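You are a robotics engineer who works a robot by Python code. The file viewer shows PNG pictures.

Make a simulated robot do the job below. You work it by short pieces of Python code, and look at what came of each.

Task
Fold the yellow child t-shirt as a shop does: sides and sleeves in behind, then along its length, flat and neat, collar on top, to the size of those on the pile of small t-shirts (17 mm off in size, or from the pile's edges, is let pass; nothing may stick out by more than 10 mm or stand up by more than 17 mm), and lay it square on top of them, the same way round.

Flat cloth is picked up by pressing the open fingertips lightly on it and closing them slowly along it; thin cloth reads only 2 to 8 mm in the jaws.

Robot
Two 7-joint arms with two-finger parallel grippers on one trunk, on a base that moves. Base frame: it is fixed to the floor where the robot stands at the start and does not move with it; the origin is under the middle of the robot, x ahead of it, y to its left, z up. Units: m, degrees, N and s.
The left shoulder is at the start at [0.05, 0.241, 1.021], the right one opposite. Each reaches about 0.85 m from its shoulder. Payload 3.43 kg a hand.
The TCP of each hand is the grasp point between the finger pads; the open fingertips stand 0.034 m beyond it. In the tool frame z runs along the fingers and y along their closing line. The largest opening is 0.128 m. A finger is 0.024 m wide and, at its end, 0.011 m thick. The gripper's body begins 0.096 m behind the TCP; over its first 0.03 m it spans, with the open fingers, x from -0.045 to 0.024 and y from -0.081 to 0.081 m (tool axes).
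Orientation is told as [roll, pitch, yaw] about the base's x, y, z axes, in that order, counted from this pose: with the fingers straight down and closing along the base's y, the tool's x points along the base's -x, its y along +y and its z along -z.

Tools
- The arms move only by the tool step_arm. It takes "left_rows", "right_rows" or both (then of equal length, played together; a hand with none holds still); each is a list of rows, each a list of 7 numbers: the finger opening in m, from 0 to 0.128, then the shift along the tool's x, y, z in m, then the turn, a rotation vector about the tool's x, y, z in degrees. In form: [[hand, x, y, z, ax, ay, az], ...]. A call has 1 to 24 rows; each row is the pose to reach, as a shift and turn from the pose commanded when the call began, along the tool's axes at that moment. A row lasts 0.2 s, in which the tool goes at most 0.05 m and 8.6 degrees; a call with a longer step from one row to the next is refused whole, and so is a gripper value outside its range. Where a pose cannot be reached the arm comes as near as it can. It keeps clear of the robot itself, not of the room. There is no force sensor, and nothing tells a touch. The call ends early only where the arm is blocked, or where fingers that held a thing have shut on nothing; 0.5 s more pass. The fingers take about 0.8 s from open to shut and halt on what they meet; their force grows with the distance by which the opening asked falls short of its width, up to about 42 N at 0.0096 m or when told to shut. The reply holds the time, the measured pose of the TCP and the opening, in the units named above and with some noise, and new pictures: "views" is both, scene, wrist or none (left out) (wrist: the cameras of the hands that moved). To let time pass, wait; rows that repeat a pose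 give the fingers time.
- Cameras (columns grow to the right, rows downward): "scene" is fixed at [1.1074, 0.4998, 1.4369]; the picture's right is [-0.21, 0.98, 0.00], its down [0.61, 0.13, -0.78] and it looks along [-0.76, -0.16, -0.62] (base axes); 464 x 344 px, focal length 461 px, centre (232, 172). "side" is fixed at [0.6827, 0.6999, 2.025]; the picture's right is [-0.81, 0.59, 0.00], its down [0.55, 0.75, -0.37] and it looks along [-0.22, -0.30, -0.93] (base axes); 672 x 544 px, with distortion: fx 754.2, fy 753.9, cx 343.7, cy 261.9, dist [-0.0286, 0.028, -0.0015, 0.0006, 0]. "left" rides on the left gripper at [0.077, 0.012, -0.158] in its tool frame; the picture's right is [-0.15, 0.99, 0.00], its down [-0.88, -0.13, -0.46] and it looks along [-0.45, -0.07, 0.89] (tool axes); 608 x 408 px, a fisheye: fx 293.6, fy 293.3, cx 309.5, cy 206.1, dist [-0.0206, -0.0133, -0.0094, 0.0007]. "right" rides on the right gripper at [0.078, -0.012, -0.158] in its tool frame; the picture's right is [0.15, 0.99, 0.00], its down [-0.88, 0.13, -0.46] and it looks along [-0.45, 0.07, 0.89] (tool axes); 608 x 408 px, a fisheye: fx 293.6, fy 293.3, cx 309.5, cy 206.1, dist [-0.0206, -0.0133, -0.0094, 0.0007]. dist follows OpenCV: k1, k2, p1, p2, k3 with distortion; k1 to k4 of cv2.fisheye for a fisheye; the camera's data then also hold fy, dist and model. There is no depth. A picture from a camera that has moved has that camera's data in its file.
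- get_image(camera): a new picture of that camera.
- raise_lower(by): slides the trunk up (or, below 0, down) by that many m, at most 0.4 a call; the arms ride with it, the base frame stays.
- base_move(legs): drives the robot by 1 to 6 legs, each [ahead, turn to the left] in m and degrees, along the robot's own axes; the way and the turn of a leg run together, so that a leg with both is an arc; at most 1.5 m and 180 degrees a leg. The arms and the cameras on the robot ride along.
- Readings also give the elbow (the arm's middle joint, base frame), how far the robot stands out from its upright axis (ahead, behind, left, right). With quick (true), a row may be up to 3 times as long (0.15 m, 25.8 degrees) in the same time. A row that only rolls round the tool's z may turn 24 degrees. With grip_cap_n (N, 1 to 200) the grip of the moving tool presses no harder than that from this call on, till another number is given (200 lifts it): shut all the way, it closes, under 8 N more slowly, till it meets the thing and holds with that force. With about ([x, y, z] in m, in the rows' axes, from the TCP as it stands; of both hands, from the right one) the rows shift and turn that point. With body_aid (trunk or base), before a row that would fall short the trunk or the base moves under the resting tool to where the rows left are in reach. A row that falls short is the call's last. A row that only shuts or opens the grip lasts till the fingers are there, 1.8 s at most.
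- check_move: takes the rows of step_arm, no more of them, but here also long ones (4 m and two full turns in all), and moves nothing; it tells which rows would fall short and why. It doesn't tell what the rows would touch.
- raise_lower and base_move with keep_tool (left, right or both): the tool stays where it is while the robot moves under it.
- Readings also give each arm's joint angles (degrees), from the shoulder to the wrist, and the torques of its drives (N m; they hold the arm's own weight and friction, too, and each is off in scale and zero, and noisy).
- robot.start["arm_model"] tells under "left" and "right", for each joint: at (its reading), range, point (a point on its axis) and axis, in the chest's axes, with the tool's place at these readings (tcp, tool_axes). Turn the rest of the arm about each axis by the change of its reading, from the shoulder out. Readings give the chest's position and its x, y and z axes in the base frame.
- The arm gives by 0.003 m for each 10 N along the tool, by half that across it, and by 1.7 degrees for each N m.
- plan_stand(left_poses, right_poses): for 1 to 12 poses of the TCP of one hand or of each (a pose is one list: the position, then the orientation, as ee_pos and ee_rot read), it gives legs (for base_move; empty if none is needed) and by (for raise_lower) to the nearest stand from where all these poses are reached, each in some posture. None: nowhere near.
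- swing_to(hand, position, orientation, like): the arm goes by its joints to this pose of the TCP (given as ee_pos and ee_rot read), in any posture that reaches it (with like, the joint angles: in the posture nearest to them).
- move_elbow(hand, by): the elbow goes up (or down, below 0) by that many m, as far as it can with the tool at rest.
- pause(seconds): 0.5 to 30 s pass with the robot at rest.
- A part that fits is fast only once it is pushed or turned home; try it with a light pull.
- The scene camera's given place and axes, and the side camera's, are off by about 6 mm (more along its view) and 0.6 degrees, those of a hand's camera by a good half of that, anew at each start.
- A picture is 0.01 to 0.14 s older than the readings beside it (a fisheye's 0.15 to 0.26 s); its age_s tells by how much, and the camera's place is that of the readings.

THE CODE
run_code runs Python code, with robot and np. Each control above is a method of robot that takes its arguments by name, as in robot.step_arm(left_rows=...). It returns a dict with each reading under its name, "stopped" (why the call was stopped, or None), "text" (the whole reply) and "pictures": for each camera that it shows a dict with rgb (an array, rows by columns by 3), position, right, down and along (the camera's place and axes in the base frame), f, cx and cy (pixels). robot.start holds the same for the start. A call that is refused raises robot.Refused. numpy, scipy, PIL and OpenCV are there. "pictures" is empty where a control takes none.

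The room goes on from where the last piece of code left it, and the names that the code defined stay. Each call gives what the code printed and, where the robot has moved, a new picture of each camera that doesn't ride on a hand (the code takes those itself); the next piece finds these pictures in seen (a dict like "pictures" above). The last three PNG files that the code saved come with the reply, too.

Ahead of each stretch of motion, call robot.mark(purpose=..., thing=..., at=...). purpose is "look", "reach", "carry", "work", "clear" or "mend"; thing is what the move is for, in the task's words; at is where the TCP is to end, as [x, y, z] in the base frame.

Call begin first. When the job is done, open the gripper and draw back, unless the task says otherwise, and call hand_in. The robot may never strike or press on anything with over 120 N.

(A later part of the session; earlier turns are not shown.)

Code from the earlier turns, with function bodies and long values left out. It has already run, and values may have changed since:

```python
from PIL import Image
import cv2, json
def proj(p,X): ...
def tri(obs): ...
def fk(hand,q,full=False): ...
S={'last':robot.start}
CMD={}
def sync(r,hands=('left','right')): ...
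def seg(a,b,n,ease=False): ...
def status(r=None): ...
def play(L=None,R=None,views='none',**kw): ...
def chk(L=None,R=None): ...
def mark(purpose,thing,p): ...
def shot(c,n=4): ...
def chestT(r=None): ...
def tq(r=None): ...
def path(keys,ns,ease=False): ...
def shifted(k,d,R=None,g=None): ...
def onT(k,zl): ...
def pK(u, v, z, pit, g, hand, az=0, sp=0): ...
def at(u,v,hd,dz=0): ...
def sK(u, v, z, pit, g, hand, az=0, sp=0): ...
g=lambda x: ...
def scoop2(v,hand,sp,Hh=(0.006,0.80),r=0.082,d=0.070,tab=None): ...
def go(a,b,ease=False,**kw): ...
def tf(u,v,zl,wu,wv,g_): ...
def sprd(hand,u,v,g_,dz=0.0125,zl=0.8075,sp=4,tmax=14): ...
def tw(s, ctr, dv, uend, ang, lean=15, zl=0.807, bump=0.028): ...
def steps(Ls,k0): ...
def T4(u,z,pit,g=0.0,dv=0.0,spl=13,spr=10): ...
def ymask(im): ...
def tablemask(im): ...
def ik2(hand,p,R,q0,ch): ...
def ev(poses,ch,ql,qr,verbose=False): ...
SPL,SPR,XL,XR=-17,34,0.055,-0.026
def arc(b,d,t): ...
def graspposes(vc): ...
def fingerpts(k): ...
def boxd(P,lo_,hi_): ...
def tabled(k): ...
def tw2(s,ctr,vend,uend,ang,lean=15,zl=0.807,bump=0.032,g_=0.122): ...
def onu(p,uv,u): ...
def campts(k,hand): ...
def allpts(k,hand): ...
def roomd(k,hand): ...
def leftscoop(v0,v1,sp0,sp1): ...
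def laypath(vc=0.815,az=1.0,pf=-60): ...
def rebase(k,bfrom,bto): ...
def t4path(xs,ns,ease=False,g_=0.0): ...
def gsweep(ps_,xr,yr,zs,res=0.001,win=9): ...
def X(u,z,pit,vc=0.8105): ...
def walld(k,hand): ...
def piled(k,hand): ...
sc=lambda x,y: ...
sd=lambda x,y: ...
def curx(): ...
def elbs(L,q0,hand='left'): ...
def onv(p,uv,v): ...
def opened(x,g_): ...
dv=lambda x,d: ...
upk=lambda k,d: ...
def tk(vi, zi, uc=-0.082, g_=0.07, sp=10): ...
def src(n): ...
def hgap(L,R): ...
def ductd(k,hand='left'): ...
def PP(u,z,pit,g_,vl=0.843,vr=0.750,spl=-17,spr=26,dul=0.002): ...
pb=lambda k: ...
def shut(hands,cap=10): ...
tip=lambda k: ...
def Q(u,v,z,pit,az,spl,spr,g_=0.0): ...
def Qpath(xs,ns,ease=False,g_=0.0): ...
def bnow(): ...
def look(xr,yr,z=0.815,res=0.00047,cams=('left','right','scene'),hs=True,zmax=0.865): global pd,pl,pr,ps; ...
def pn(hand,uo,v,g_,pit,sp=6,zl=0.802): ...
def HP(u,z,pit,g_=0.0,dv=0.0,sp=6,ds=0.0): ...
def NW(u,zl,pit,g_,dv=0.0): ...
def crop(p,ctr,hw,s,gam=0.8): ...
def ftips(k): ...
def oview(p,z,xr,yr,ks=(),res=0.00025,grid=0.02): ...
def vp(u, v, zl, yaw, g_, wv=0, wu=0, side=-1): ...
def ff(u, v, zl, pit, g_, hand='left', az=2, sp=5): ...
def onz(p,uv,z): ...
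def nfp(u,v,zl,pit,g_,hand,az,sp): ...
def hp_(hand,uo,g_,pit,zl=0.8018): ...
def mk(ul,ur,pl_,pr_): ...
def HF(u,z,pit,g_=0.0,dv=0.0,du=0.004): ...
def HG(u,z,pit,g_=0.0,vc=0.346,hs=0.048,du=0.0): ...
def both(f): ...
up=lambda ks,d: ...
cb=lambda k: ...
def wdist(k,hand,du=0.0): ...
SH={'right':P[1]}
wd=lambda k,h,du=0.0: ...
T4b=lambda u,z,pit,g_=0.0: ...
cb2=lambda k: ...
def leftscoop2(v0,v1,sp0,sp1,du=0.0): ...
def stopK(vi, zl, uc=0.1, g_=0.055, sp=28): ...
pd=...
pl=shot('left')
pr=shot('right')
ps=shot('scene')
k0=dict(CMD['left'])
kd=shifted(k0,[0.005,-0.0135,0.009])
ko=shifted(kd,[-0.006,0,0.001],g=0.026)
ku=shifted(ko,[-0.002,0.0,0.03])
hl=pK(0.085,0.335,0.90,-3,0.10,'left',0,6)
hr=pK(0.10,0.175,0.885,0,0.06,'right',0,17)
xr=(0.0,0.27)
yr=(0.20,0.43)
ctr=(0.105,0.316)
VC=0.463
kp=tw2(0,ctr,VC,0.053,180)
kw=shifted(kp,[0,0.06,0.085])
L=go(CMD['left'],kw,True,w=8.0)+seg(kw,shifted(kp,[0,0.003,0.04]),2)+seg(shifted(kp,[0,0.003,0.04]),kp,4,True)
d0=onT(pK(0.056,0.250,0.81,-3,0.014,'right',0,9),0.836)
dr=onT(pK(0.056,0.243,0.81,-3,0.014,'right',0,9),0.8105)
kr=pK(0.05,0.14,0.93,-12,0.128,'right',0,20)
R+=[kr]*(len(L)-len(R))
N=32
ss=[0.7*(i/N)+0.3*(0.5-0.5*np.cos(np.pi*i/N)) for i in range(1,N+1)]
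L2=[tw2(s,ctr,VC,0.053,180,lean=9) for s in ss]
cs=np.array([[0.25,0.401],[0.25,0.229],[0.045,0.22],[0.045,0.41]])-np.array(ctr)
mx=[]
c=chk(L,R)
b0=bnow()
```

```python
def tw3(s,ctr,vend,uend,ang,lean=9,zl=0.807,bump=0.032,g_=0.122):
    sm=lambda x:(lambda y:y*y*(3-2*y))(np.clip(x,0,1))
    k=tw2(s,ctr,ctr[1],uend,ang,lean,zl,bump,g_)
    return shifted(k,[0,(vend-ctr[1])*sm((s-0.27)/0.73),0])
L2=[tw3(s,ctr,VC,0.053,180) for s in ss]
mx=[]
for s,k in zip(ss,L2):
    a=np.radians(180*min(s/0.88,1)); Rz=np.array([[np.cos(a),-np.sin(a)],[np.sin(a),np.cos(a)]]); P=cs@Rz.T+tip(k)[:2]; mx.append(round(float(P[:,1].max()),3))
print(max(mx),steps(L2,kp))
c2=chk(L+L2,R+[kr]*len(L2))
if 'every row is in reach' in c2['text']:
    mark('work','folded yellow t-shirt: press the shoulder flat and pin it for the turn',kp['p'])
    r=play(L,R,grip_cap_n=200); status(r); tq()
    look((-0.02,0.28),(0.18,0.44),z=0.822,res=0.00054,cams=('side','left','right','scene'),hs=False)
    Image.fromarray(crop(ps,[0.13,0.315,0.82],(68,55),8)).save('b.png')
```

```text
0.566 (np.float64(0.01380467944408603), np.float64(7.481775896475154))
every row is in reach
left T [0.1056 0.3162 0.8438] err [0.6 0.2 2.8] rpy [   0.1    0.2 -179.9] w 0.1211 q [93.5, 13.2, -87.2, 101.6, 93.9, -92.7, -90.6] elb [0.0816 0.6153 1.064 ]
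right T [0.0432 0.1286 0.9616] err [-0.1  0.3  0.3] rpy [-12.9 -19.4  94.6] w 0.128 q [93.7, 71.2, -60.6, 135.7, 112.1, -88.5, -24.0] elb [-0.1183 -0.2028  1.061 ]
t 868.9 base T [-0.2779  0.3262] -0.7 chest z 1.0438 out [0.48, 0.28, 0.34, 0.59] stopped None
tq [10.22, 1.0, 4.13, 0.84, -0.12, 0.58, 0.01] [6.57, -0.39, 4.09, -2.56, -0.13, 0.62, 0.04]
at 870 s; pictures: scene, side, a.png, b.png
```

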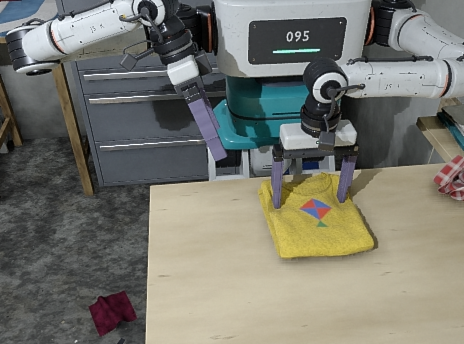

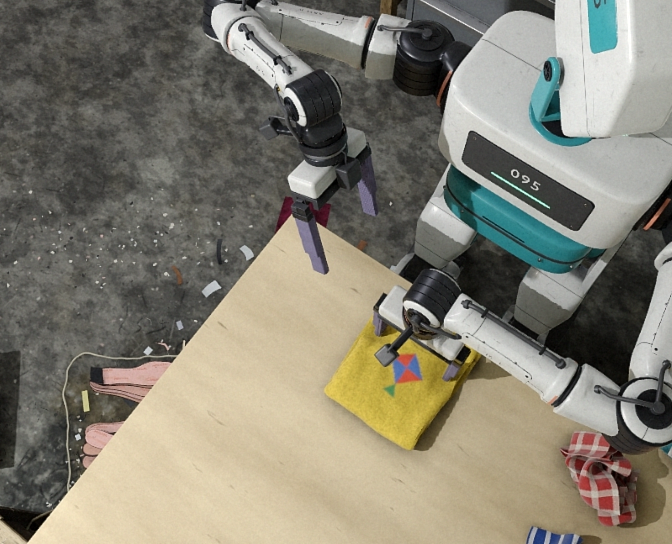

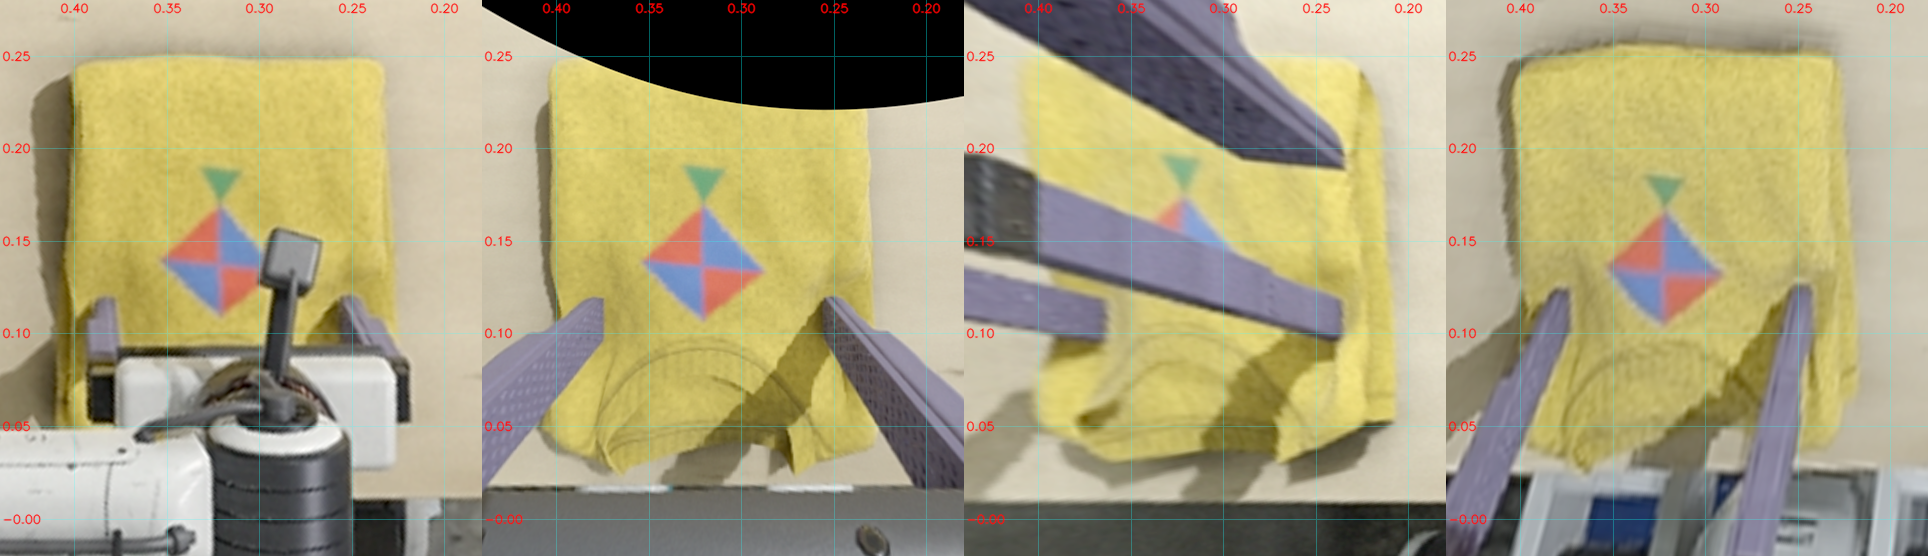

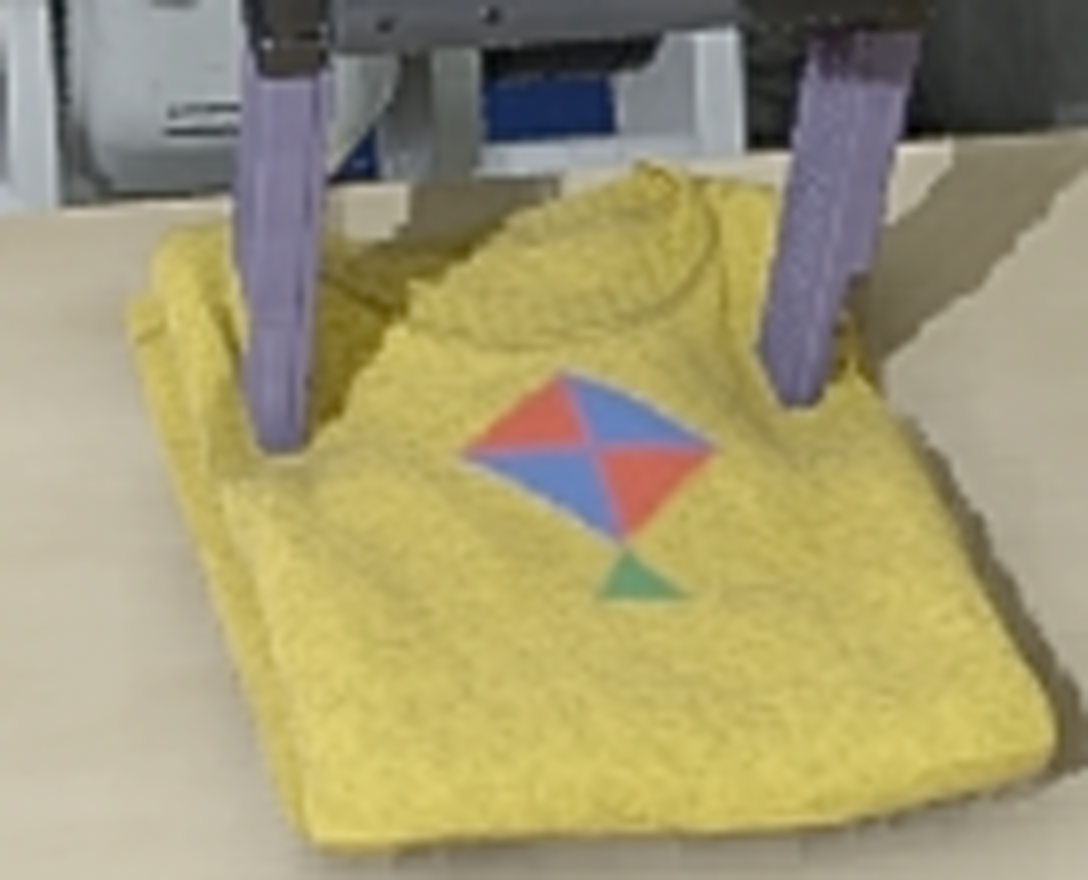

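```python
mark('carry','folded yellow t-shirt: turn it on the table to match the pile',L2[-1]['p'])
r=play(L2[:18]); status(r)
pd=shot('side'); Image.fromarray(crop(pd,[0.12,0.40,0.81],(140,120),3)).save('a.png')
```

```text
left T [0.1369 0.3694 0.8437] err [-0.1 -1.5  2.7] rpy [  0.1  -0.3 -63.2] w 0.1211 q [96.1, 22.3, -90.7, 102.6, 95.7, -90.0, 17.7] elb [0.0695 0.6638 1.076 ]
right T [0.0433 0.1284 0.9612] err [-0.   0.  -0.1] rpy [-12.9 -19.4  94.6] w 0.128 q [93.5, 71.3, -60.7, 135.8, 112.0, -88.3, -24.0] elb [-0.1186 -0.2037  1.061 ]
t 873.7 base T [-0.2779  0.3262] -0.7 chest z 1.0445 out [0.49, 0.28, 0.39, 0.6] stopped None
at 874 s; pictures: scene, side, a.png
```

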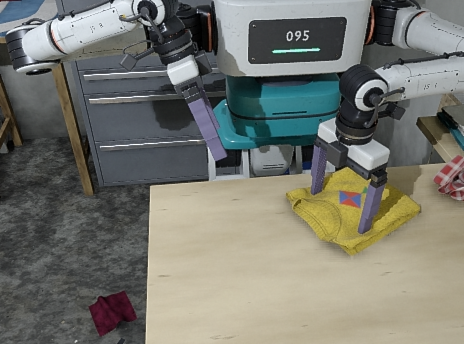

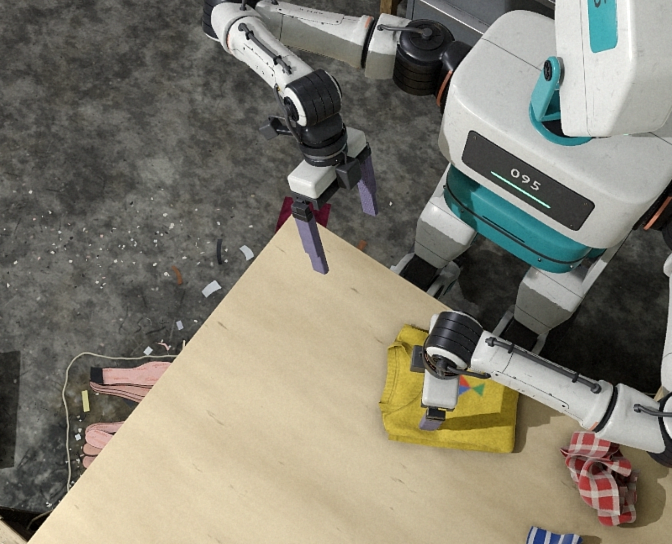

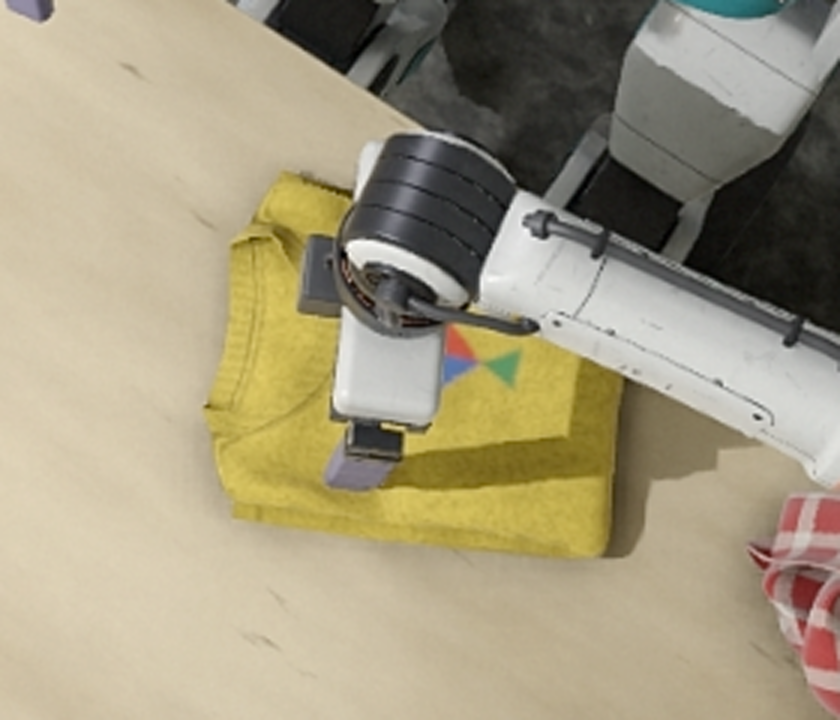

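```python
r=play(L2[18:]); tq(); status(r)
if not r['stopped']:
    mark('reach','yellow t-shirt: fold end',[-0.05,0.43,0.80])
    r=robot.base_move(legs=[[-0.14,12.5],[-0.136,0]],keep_tool='left'); S['last']=r; status(r); tq()
    sync(r); CMD['left']['g']=0.122; CMD['right']['g']=0.128
look((-0.10,0.20),(0.33,0.60),z=0.818,res=0.00056,cams=('side','left','right','scene'),hs=False)
Image.fromarray(np.hstack([crop(pl,[0.0,0.463,0.81],(150,130),3),crop(pr,[-0.02,0.43,0.78],(150,130),3)])).save('b.png')
```

```text
tq [7.79, 0.4, 3.55, 0.6, 0.44, -0.01, 0.08] [7.0, -0.45, 4.66, -3.16, -0.02, 0.45, 0.04]
left T [0.0485 0.4627 0.8449] err [ 0.8 -0.3  2.4] rpy [-0.3 -9.2 -0. ] w 0.1211 q [100.5, 43.5, -92.2, 137.2, 89.6, -88.2, 94.3] elb [0.0118 0.7646 1.086 ]
right T [0.0433 0.1284 0.9614] err [-0.   0.   0.1] rpy [-12.9 -19.4  94.6] w 0.128 q [93.7, 71.2, -60.5, 135.7, 112.2, -88.5, -24.0] elb [-0.1186 -0.2037  1.061 ]
t 876.9 base T [-0.2779  0.3262] -0.7 chest z 1.0434 out [0.4, 0.28, 0.5, 0.6] stopped None
left T [0.0492 0.4637 0.8456] err [1.5 0.7 3.1] rpy [ 0.  -9.4  0.2] w 0.1211 q [94.3, 6.6, -91.4, 52.0, 88.7, -84.2, 33.8] elb [-0.2498  0.6124  1.066 ]
right T [-0.1915  0.1618  0.9622] err [-234.9   33.5    0.9] rpy [-13.1 -19.3 107.3] w 0.128 q [93.5, 71.1, -60.2, 135.8, 112.1, -88.7, -23.8] elb [-0.2757 -0.197   1.06  ]
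t 883.3 base T [-0.5474  0.2824] 11.8 chest z 1.0434 out [0.65, 0.28, 0.32, 0.59] stopped None
tq [14.12, 0.42, 3.7, 1.0, 0.17, 0.51, 0.1] [6.7, 0.0, 4.6, -3.05, -0.07, 0.54, 0.01]
at 883 s; pictures: scene, side, a.png, b.png
```

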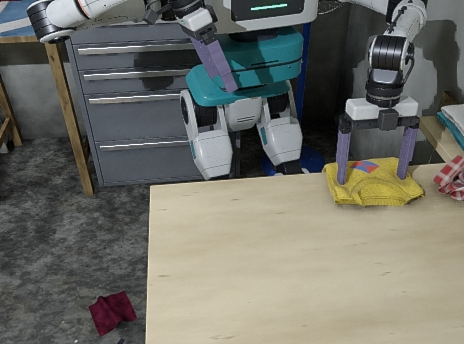

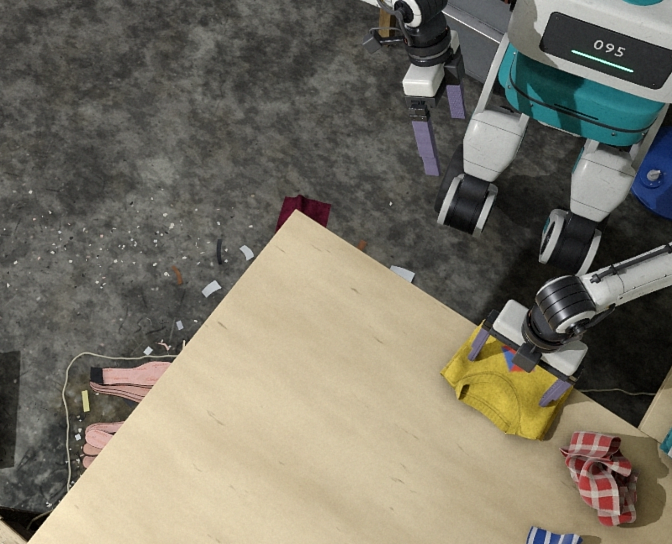

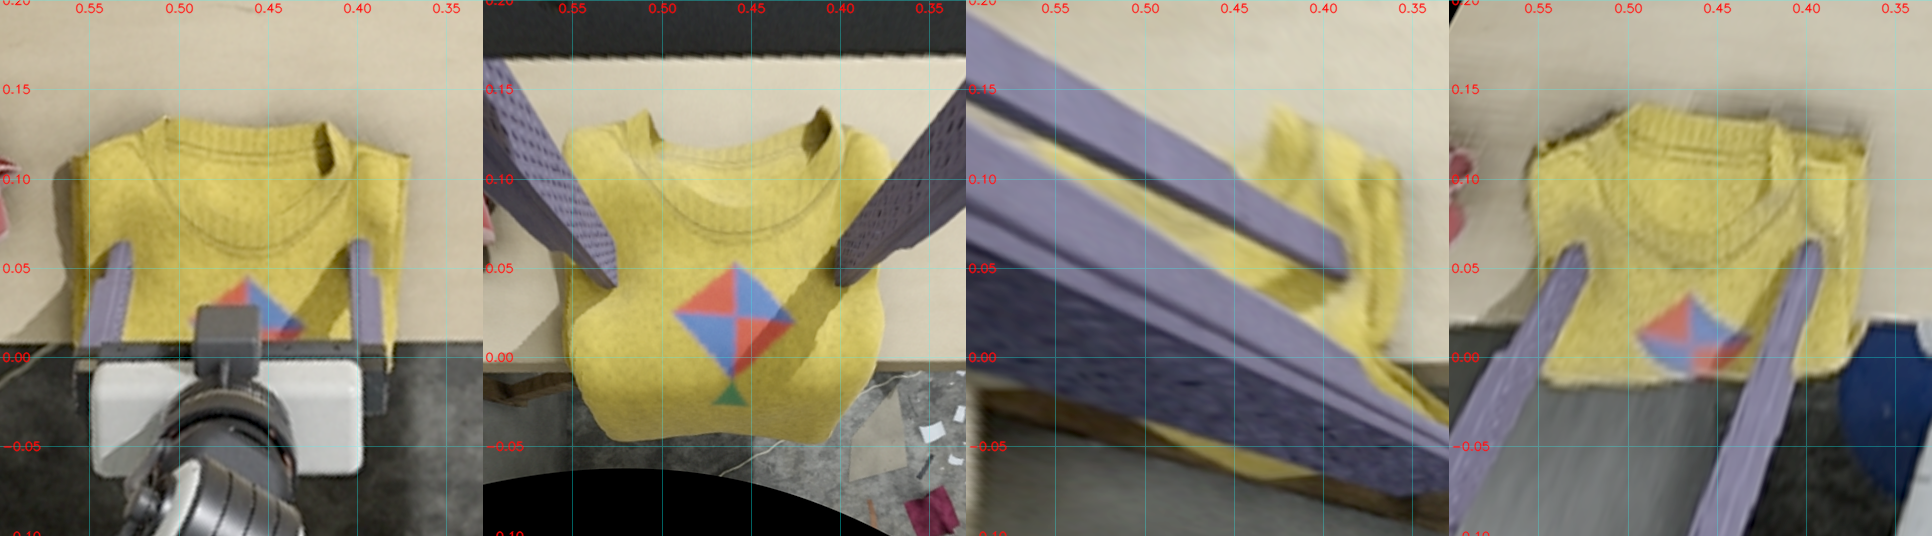

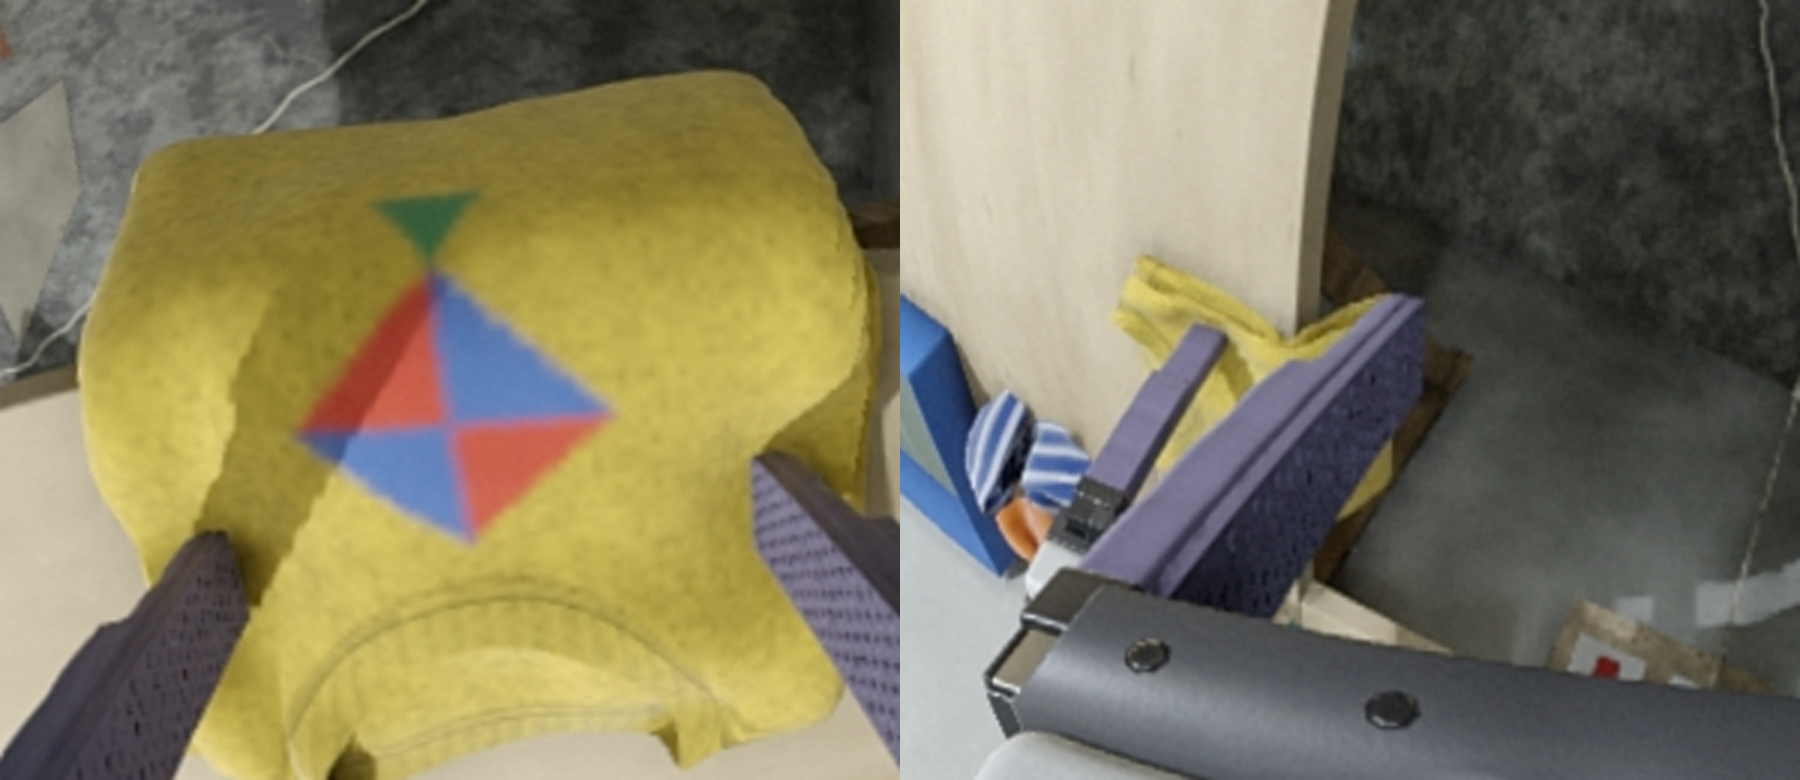

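```python
def setSH():
    c0_,A0_=chestT()
    for h in ('left','right'):
        _,_,pts=fk(h,np.array(S['last'][h+'_joint angles'],float),True); SH[h]=(pts@A0_.T+c0_)[1]
setSH()
VC=0.464; vr=VC+XR; vl=VC+XL
k1=sK(-0.09,vr,0.70,-98,0.128,'right',0,SPR)
km=pK(-0.11,vr-0.12,0.83,-34,0.128,'right',0,SPR-6); km2=pK(-0.09,vr-0.05,0.775,-68,0.128,'right',0,SPR)
R=seg(CMD['right'],km,6)+seg(km,km2,6)+seg(km2,k1,6,True)
cb=lambda k:boxd(fingerpts(k),(-0.055,0.365,0.725),(0.02,0.56,0.83))
print(steps(R,CMD['right']),hgap([CMD['left']]*len(R),R),[wd(k,'right') for k in R])
print('table',[round(float(roomd(k,'right')),3) for k in R]); print('cloth',[round(float(cb(k)),3) for k in R])
c=chk(None,R)
if 'every row is in reach' in c['text'] and min(cb(k) for k in R)>0.004 and min(roomd(k,'right') for k in R)>0.012:
    mark('reach','yellow t-shirt: fold end',k1['p'])
    r=play(None,R); status(r)
    pl=shot('left'); pr=shot('right')
    Image.fromarray(np.hstack([g(cv2.resize(pl['rgb'],None,fx=1.5,fy=1.5,interpolation=cv2.INTER_CUBIC)),g(cv2.resize(pr['rgb'],None,fx=1.5,fy=1.5,interpolation=cv2.INTER_CUBIC))])).save('a.png')
```

```text
(np.float64(0.03134022298411251), np.float64(6.249999999999998)) 0.08965388986291899 [0.253, 0.243, 0.236, 0.234, 0.236, 0.245, 0.241, 0.243, 0.249, 0.261, 0.277, 0.297, 0.307, 0.324, 0.346, 0.37, 0.391, 0.406]
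table [0.169, 0.152, 0.135, 0.118, 0.101, 0.085, 0.082, 0.08, 0.077, 0.076, 0.075, 0.074, 0.078, 0.085, 0.092, 0.1, 0.108, 0.112]
cloth [0.186, 0.159, 0.133, 0.107, 0.08, 0.055, 0.044, 0.034, 0.027, 0.016, 0.008, 0.005, 0.009, 0.016, 0.024, 0.033, 0.039, 0.037]
every row is in reach
left T [0.0497 0.4637 0.8464] err [0.5 0.  0.8] rpy [ 0.1 -9.2  0.2] w 0.1211 q [94.3, 6.5, -91.3, 51.8, 88.7, -84.4, 33.6] elb [-0.2492  0.6112  1.067 ]
right T [-0.1274  0.4196  0.7592] err [-0.6  0.6 -0.3] rpy [-96.7   4.5 123.6] w 0.128 q [49.4, 18.0, -113.4, 104.0, -58.5, -83.9, 15.3] elb [-0.2136  0.0301  0.842 ]
t 887.2 base T [-0.5473  0.2824] 11.8 chest z 1.044 out [0.65, 0.28, 0.32, 0.38] stopped None
at 887 s; pictures: scene, side, a.png
```

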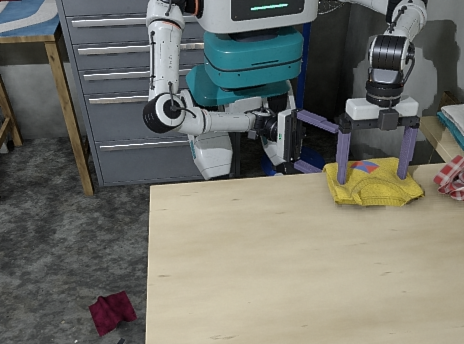

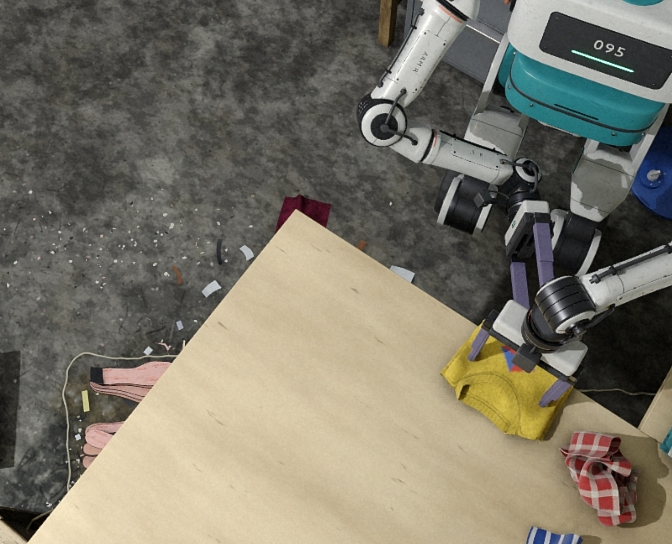

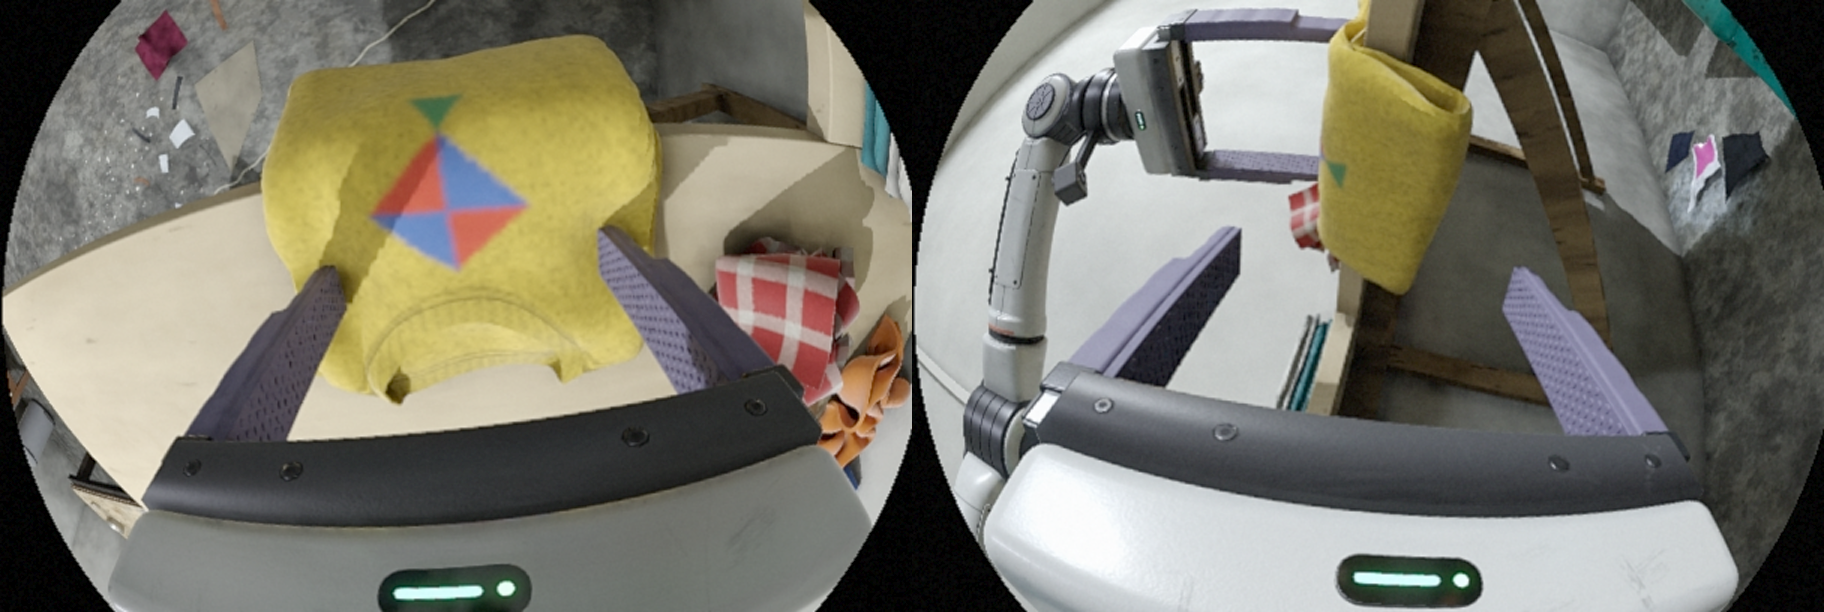

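```python
print(tri([(pr,np.array([372,69.])),(pl,np.array([199,50.]))]),tri([(pr,np.array([329,195.])),(pl,np.array([399,27.]))]))
kin=sK(0.030,vr,0.735,-102,0.126,'right',0,SPR)
R=seg(CMD['right'],kin,6,True)+scoop2(vr,'right',SPR,Hh=(0.001,0.80),tab=[(35,12,0.112),(45,11,0.102),(55,10,0.09),(65,8,0.078),(77,5,0.066),(90,2,0.054)])+[sK(-0.013,vr,0.803,-91,0.046,'right',0,SPR)]
print(steps(R,CMD['right']),'table',[round(float(tabled(k)),3) for k in R],hgap([CMD['left']]*len(R),R))
print([np.round(ftips(k)[0].mean(0)[[0,2]],3).tolist() for k in R]); print([np.round(ftips(k)[1].mean(0)[[0,2]],3).tolist() for k in R])
c=chk(None,R)
```

```text
(array([-0.0435,  0.3799,  0.7406]), [array([0.3, 6. ]), array([-3.5,  3.5])]) (array([-0.0386,  0.5523,  0.7419]), [array([-0.8,  1.8]), array([-1.3,  2. ])])
(np.float64(0.025061656971318312), np.float64(3.0000000000000093)) table [0.101, 0.085, 0.067, 0.052, 0.046, 0.032, 0.029, 0.021, 0.012, 0.006, 0.01, 0.012, 0.014] 0.03532490557646547
[[-0.096, 0.836], [-0.076, 0.841], [-0.053, 0.848], [-0.03, 0.854], [-0.01, 0.86], [0.003, 0.864], [-0.002, 0.862], [-0.009, 0.861], [-0.014, 0.859], [-0.016, 0.858], [-0.015, 0.859], [-0.013, 0.862], [-0.014, 0.854]]
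[[-0.075, 0.699], [-0.054, 0.705], [-0.029, 0.712], [-0.004, 0.719], [0.017, 0.726], [0.031, 0.73], [0.024, 0.742], [0.013, 0.75], [0.004, 0.76], [-0.003, 0.77], [-0.009, 0.782], [-0.011, 0.797], [-0.013, 0.798]]
every row is in reach
at 887 s; pictures: scene, side
```

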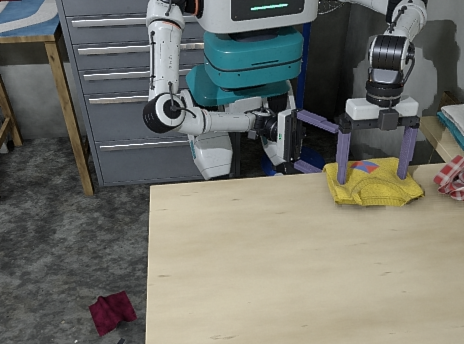

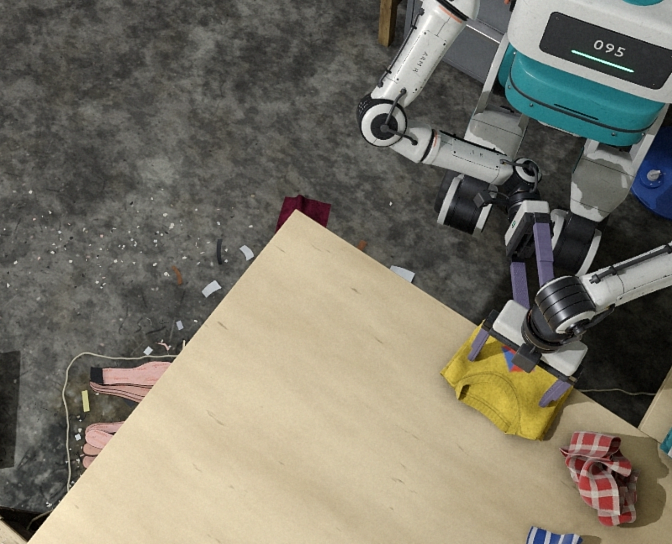

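```python
print(np.round(tip(CMD['right']),3))
if np.linalg.norm(CMD['right']['p']-k1['p'])<0.003:
    mark('reach','yellow t-shirt: fold end',R[-1]['p'])
    r=play(None,R); status(r)
pl=shot('left'); pr=shot('right')
Image.fromarray(np.hstack([g(cv2.resize(pl['rgb'],None,fx=1.5,fy=1.5,interpolation=cv2.INTER_CUBIC)),g(cv2.resize(pr['rgb'],None,fx=1.5,fy=1.5,interpolation=cv2.INTER_CUBIC))])).save('a.png')
```

```text
[-0.099  0.438  0.763]
left T [0.0498 0.4637 0.8463] err [ 0.6 -0.   0.7] rpy [ 0.  -9.3  0.2] w 0.1211 q [94.4, 6.5, -91.3, 51.8, 88.8, -84.4, 33.6] elb [-0.2492  0.6112  1.067 ]
right T [-0.0414  0.419   0.8254] err [ 0.2 -0.  -0.1] rpy [-91.    0.5 124. ] w 0.0462 q [62.1, 24.6, -104.5, 110.3, -39.4, -71.9, 14.2] elb [-0.1771  0.004   0.903 ]
t 890.1 base T [-0.5473  0.2824] 11.8 chest z 1.0432 out [0.65, 0.28, 0.32, 0.41] stopped None
at 890 s; pictures: scene, side, a.png
```

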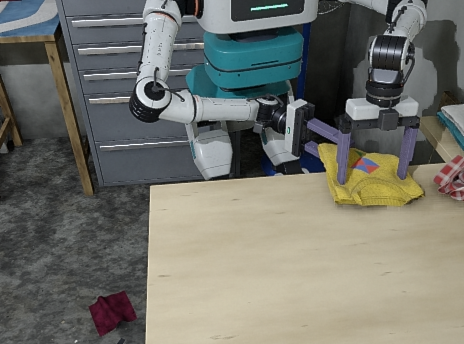

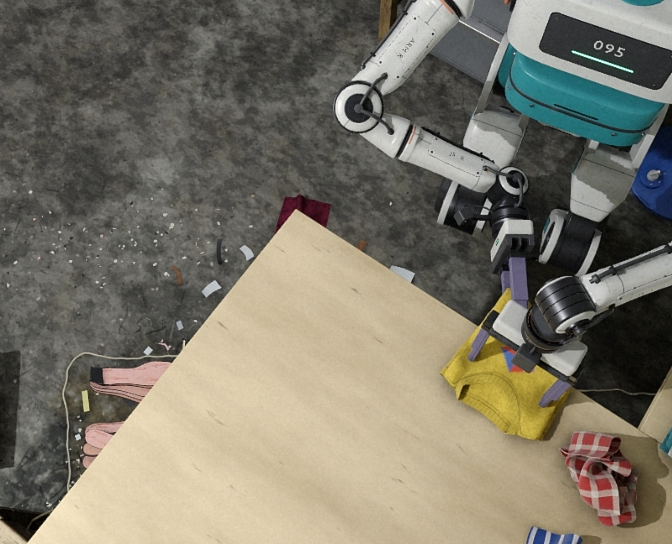

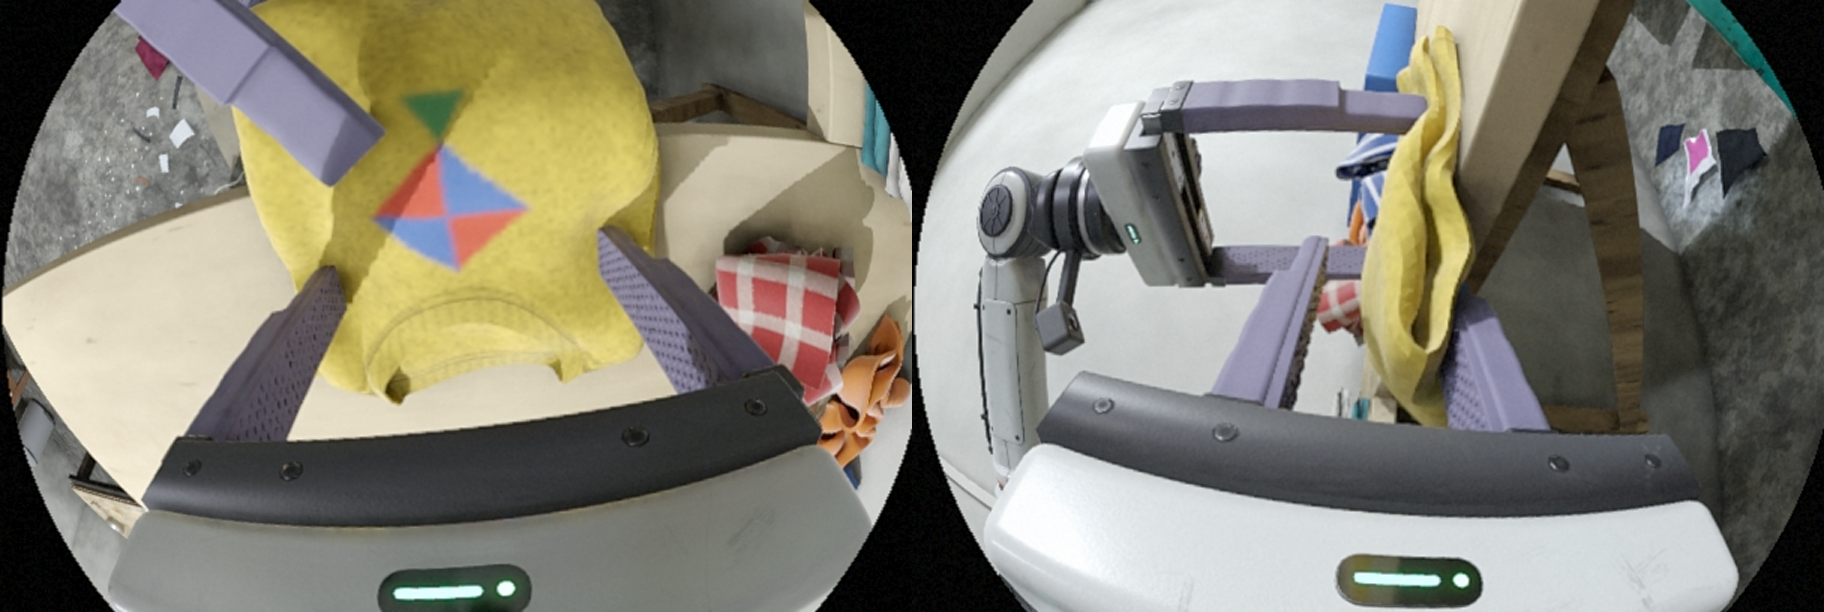

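```python
kc=pK(-0.015,vr,0.813,-91,0.02,'right',0,SPR)
k0=CMD['left']
kb=pK(-0.045,vl+0.08,0.885,-25,0.128,'left',0,-6); kb2=pK(-0.06,vl+0.085,0.79,-62,0.128,'left',0,-14)
kl1=sK(-0.06,vl+0.08,0.722,-98,0.128,'left',0,SPL)
L=seg(k0,shifted(k0,[0,0,0.05]),2)+go(shifted(k0,[0,0,0.05]),kb,w=8)+seg(kb,kb2,6)+seg(kb2,kl1,6,True)
cb2=lambda k:boxd(fingerpts(k),(-0.09,0.36,0.74),(0.14,0.56,0.835))
print(steps(L,k0),[round(float(roomd(k,'left')),3) for k in L],[wd(k,'left') for k in L])
print('cloth',[round(float(cb2(k)),3) for k in L],hgap(L,[kc]*len(L)))
mark('reach','yellow t-shirt: grasp the fold end',kc['p'])
r=play(None,seg(CMD['right'],kc,2),grip_cap_n=200)
r=shut(['right'],10); status(r)
c=chk(L)
if 0.002<r['right_gripper_width']<0.016 and 'every row is in reach' in c['text'] and min(roomd(k,'left') for k in L[2:])>0.012 and hgap(L,[kc]*len(L))>0.01:
    mark('reach','yellow t-shirt: fold end',kl1['p'])
    r=play(L,grip_cap_n=200); status(r)
pl=shot('left'); pr=shot('right'); pd=shot('side'); ps=shot('scene')
Image.fromarray(np.hstack([g(cv2.resize(pl['rgb'],None,fx=1.5,fy=1.5,interpolation=cv2.INTER_CUBIC)),g(cv2.resize(pr['rgb'],None,fx=1.5,fy=1.5,interpolation=cv2.INTER_CUBIC))])).save('a.png')
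xr=(-0.11,0.16); yr=(0.34,0.59)
Image.fromarray(np.hstack([oview(pd,0.818,xr,yr,res=0.00033),oview(ps,0.818,xr,yr,res=0.00033)])).save('b.png')
```

```text
(np.float64(0.025000000000000022), np.float64(8.235295804336758)) [0.034, 0.054, 0.04, 0.028, 0.021, 0.019, 0.022, 0.026, 0.032, 0.037, 0.042, 0.047, 0.053, 0.046, 0.042, 0.041, 0.045, 0.052, 0.057, 0.061, 0.067, 0.075, 0.08, 0.082, 0.082] [0.568, 0.571, 0.558, 0.543, 0.529, 0.513, 0.497, 0.481, 0.464, 0.448, 0.432, 0.417, 0.402, 0.37, 0.341, 0.317, 0.299, 0.29, 0.29, 0.291, 0.298, 0.312, 0.333, 0.355, 0.37]
cloth [0.0, 0.025, 0.023, 0.022, 0.02, 0.019, 0.017, 0.017, 0.016, 0.016, 0.017, 0.021, 0.037, 0.03, 0.029, 0.03, 0.03, 0.03, 0.031, 0.029, 0.027, 0.026, 0.026, 0.025, 0.025] 0.023801011724984052
left T [0.0498 0.4637 0.8463] err [ 0.6 -0.   0.7] rpy [ 0.  -9.3  0.2] w 0.1211 q [94.4, 6.5, -91.3, 51.8, 88.8, -84.4, 33.6] elb [-0.2492  0.6112  1.067 ]
right T [-0.0425  0.4193  0.8123] err [ 0.7  0.3 -0.2] rpy [-90.8   0.4 124. ] w 0.0116 q [60.6, 24.2, -104.9, 108.6, -41.1, -71.6, 15.4] elb [-0.1809  0.0053  0.896 ]
t 892.8 base T [-0.5473  0.2824] 11.8 chest z 1.0432 out [0.65, 0.28, 0.32, 0.41] stopped None
every row is in reach
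left T [-0.101   0.5882  0.7804] err [ 0.1 -0.8 -0.5] rpy [ 97.5  -2.4 -73. ] w 0.1271 q [59.4, 41.8, -118.0, 113.1, -49.8, -98.5, 31.6] elb [-0.3895  0.7642  0.912 ]
right T [-0.0424  0.4192  0.8122] err [ 0.8  0.2 -0.3] rpy [-90.8   0.3 124. ] w 0.0116 q [61.4, 24.0, -105.8, 108.7, -40.8, -72.1, 16.0] elb [-0.1783  0.0065  0.899 ]
t 898.7 base T [-0.5473  0.2824] 11.8 chest z 1.0431 out [0.56, 0.28, 0.5, 0.41] stopped None
at 899 s; pictures: scene, side, a.png, b.png
```

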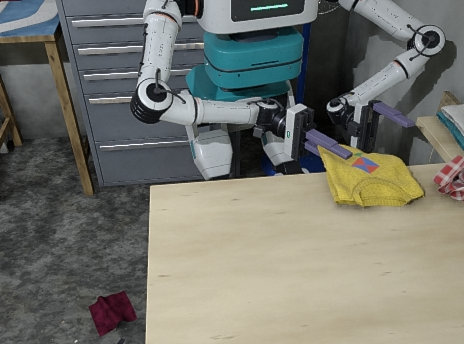

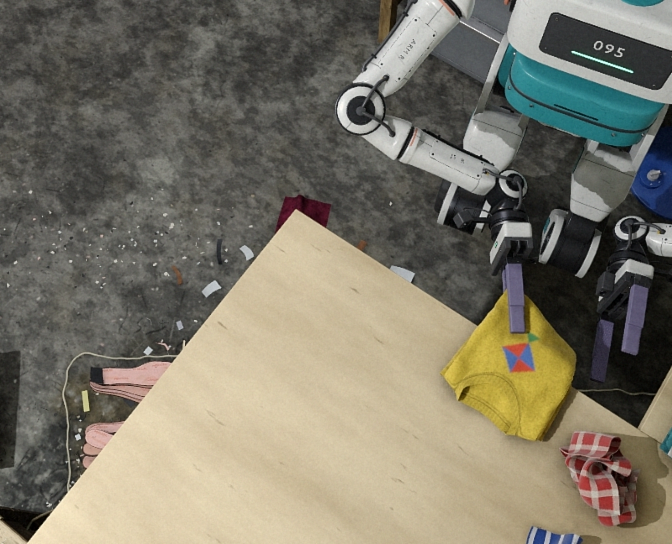

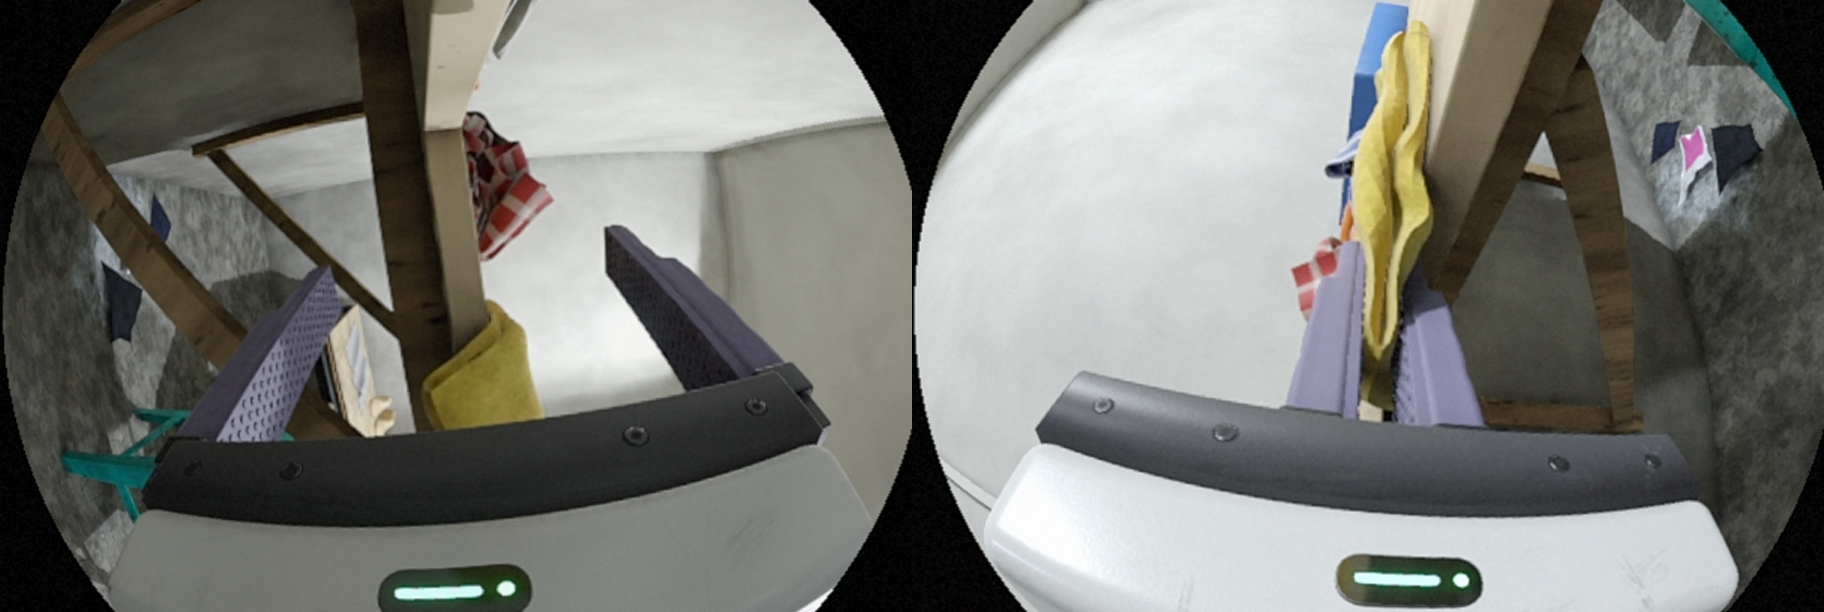

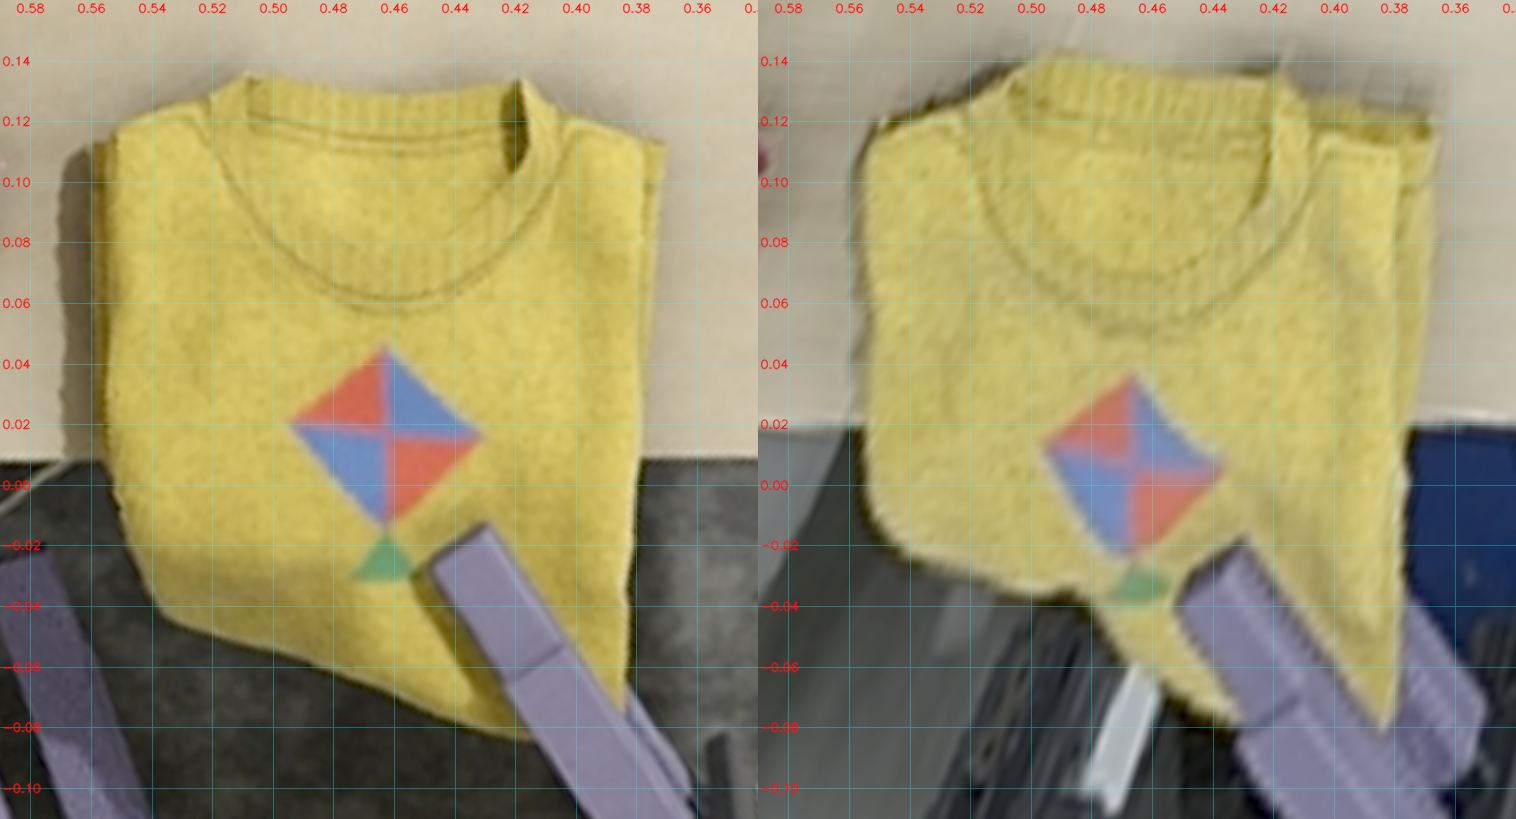

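```python
print(tri([(pl,np.array([283,257.])),(pd,proj(pd,[[-0.042,0.537,0.818]])[0])]))
L=leftscoop(vl-0.007,vl,SPL-1,SPL)
print(steps(L,CMD['left']),[round(float(roomd(k,'left')),3) for k in L])
print('hand gap',[round(float(hgap([a],[CMD['right']])),3) for a in L])
print([np.round(min(ftips(k),key=lambda f:f[:,2].mean()).mean(0),3).tolist() for k in L])
c=chk(L)
```

```text
(array([-0.0662,  0.5426,  0.7573]), [array([-0.2, -1. ]), array([-0.3, -0.3])])
(np.float64(0.0234009751797127), np.float64(3.0184575075942175)) [0.077, 0.066, 0.054, 0.044, 0.038, 0.035, 0.012, 0.008, 0.012, 0.014, 0.018, 0.019]
hand gap [0.107, 0.087, 0.065, 0.044, 0.028, 0.016, 0.017, 0.021, 0.024, 0.028, 0.028, 0.027]
[[-0.051, 0.589, 0.719], [-0.039, 0.574, 0.722], [-0.024, 0.555, 0.727], [-0.009, 0.537, 0.731], [0.003, 0.522, 0.734], [0.011, 0.512, 0.737], [0.005, 0.512, 0.76], [-0.002, 0.514, 0.77], [-0.008, 0.517, 0.782], [-0.01, 0.519, 0.797], [-0.014, 0.519, 0.798], [-0.015, 0.519, 0.798]]
every row is in reach
at 902 s; pictures: scene, side
```

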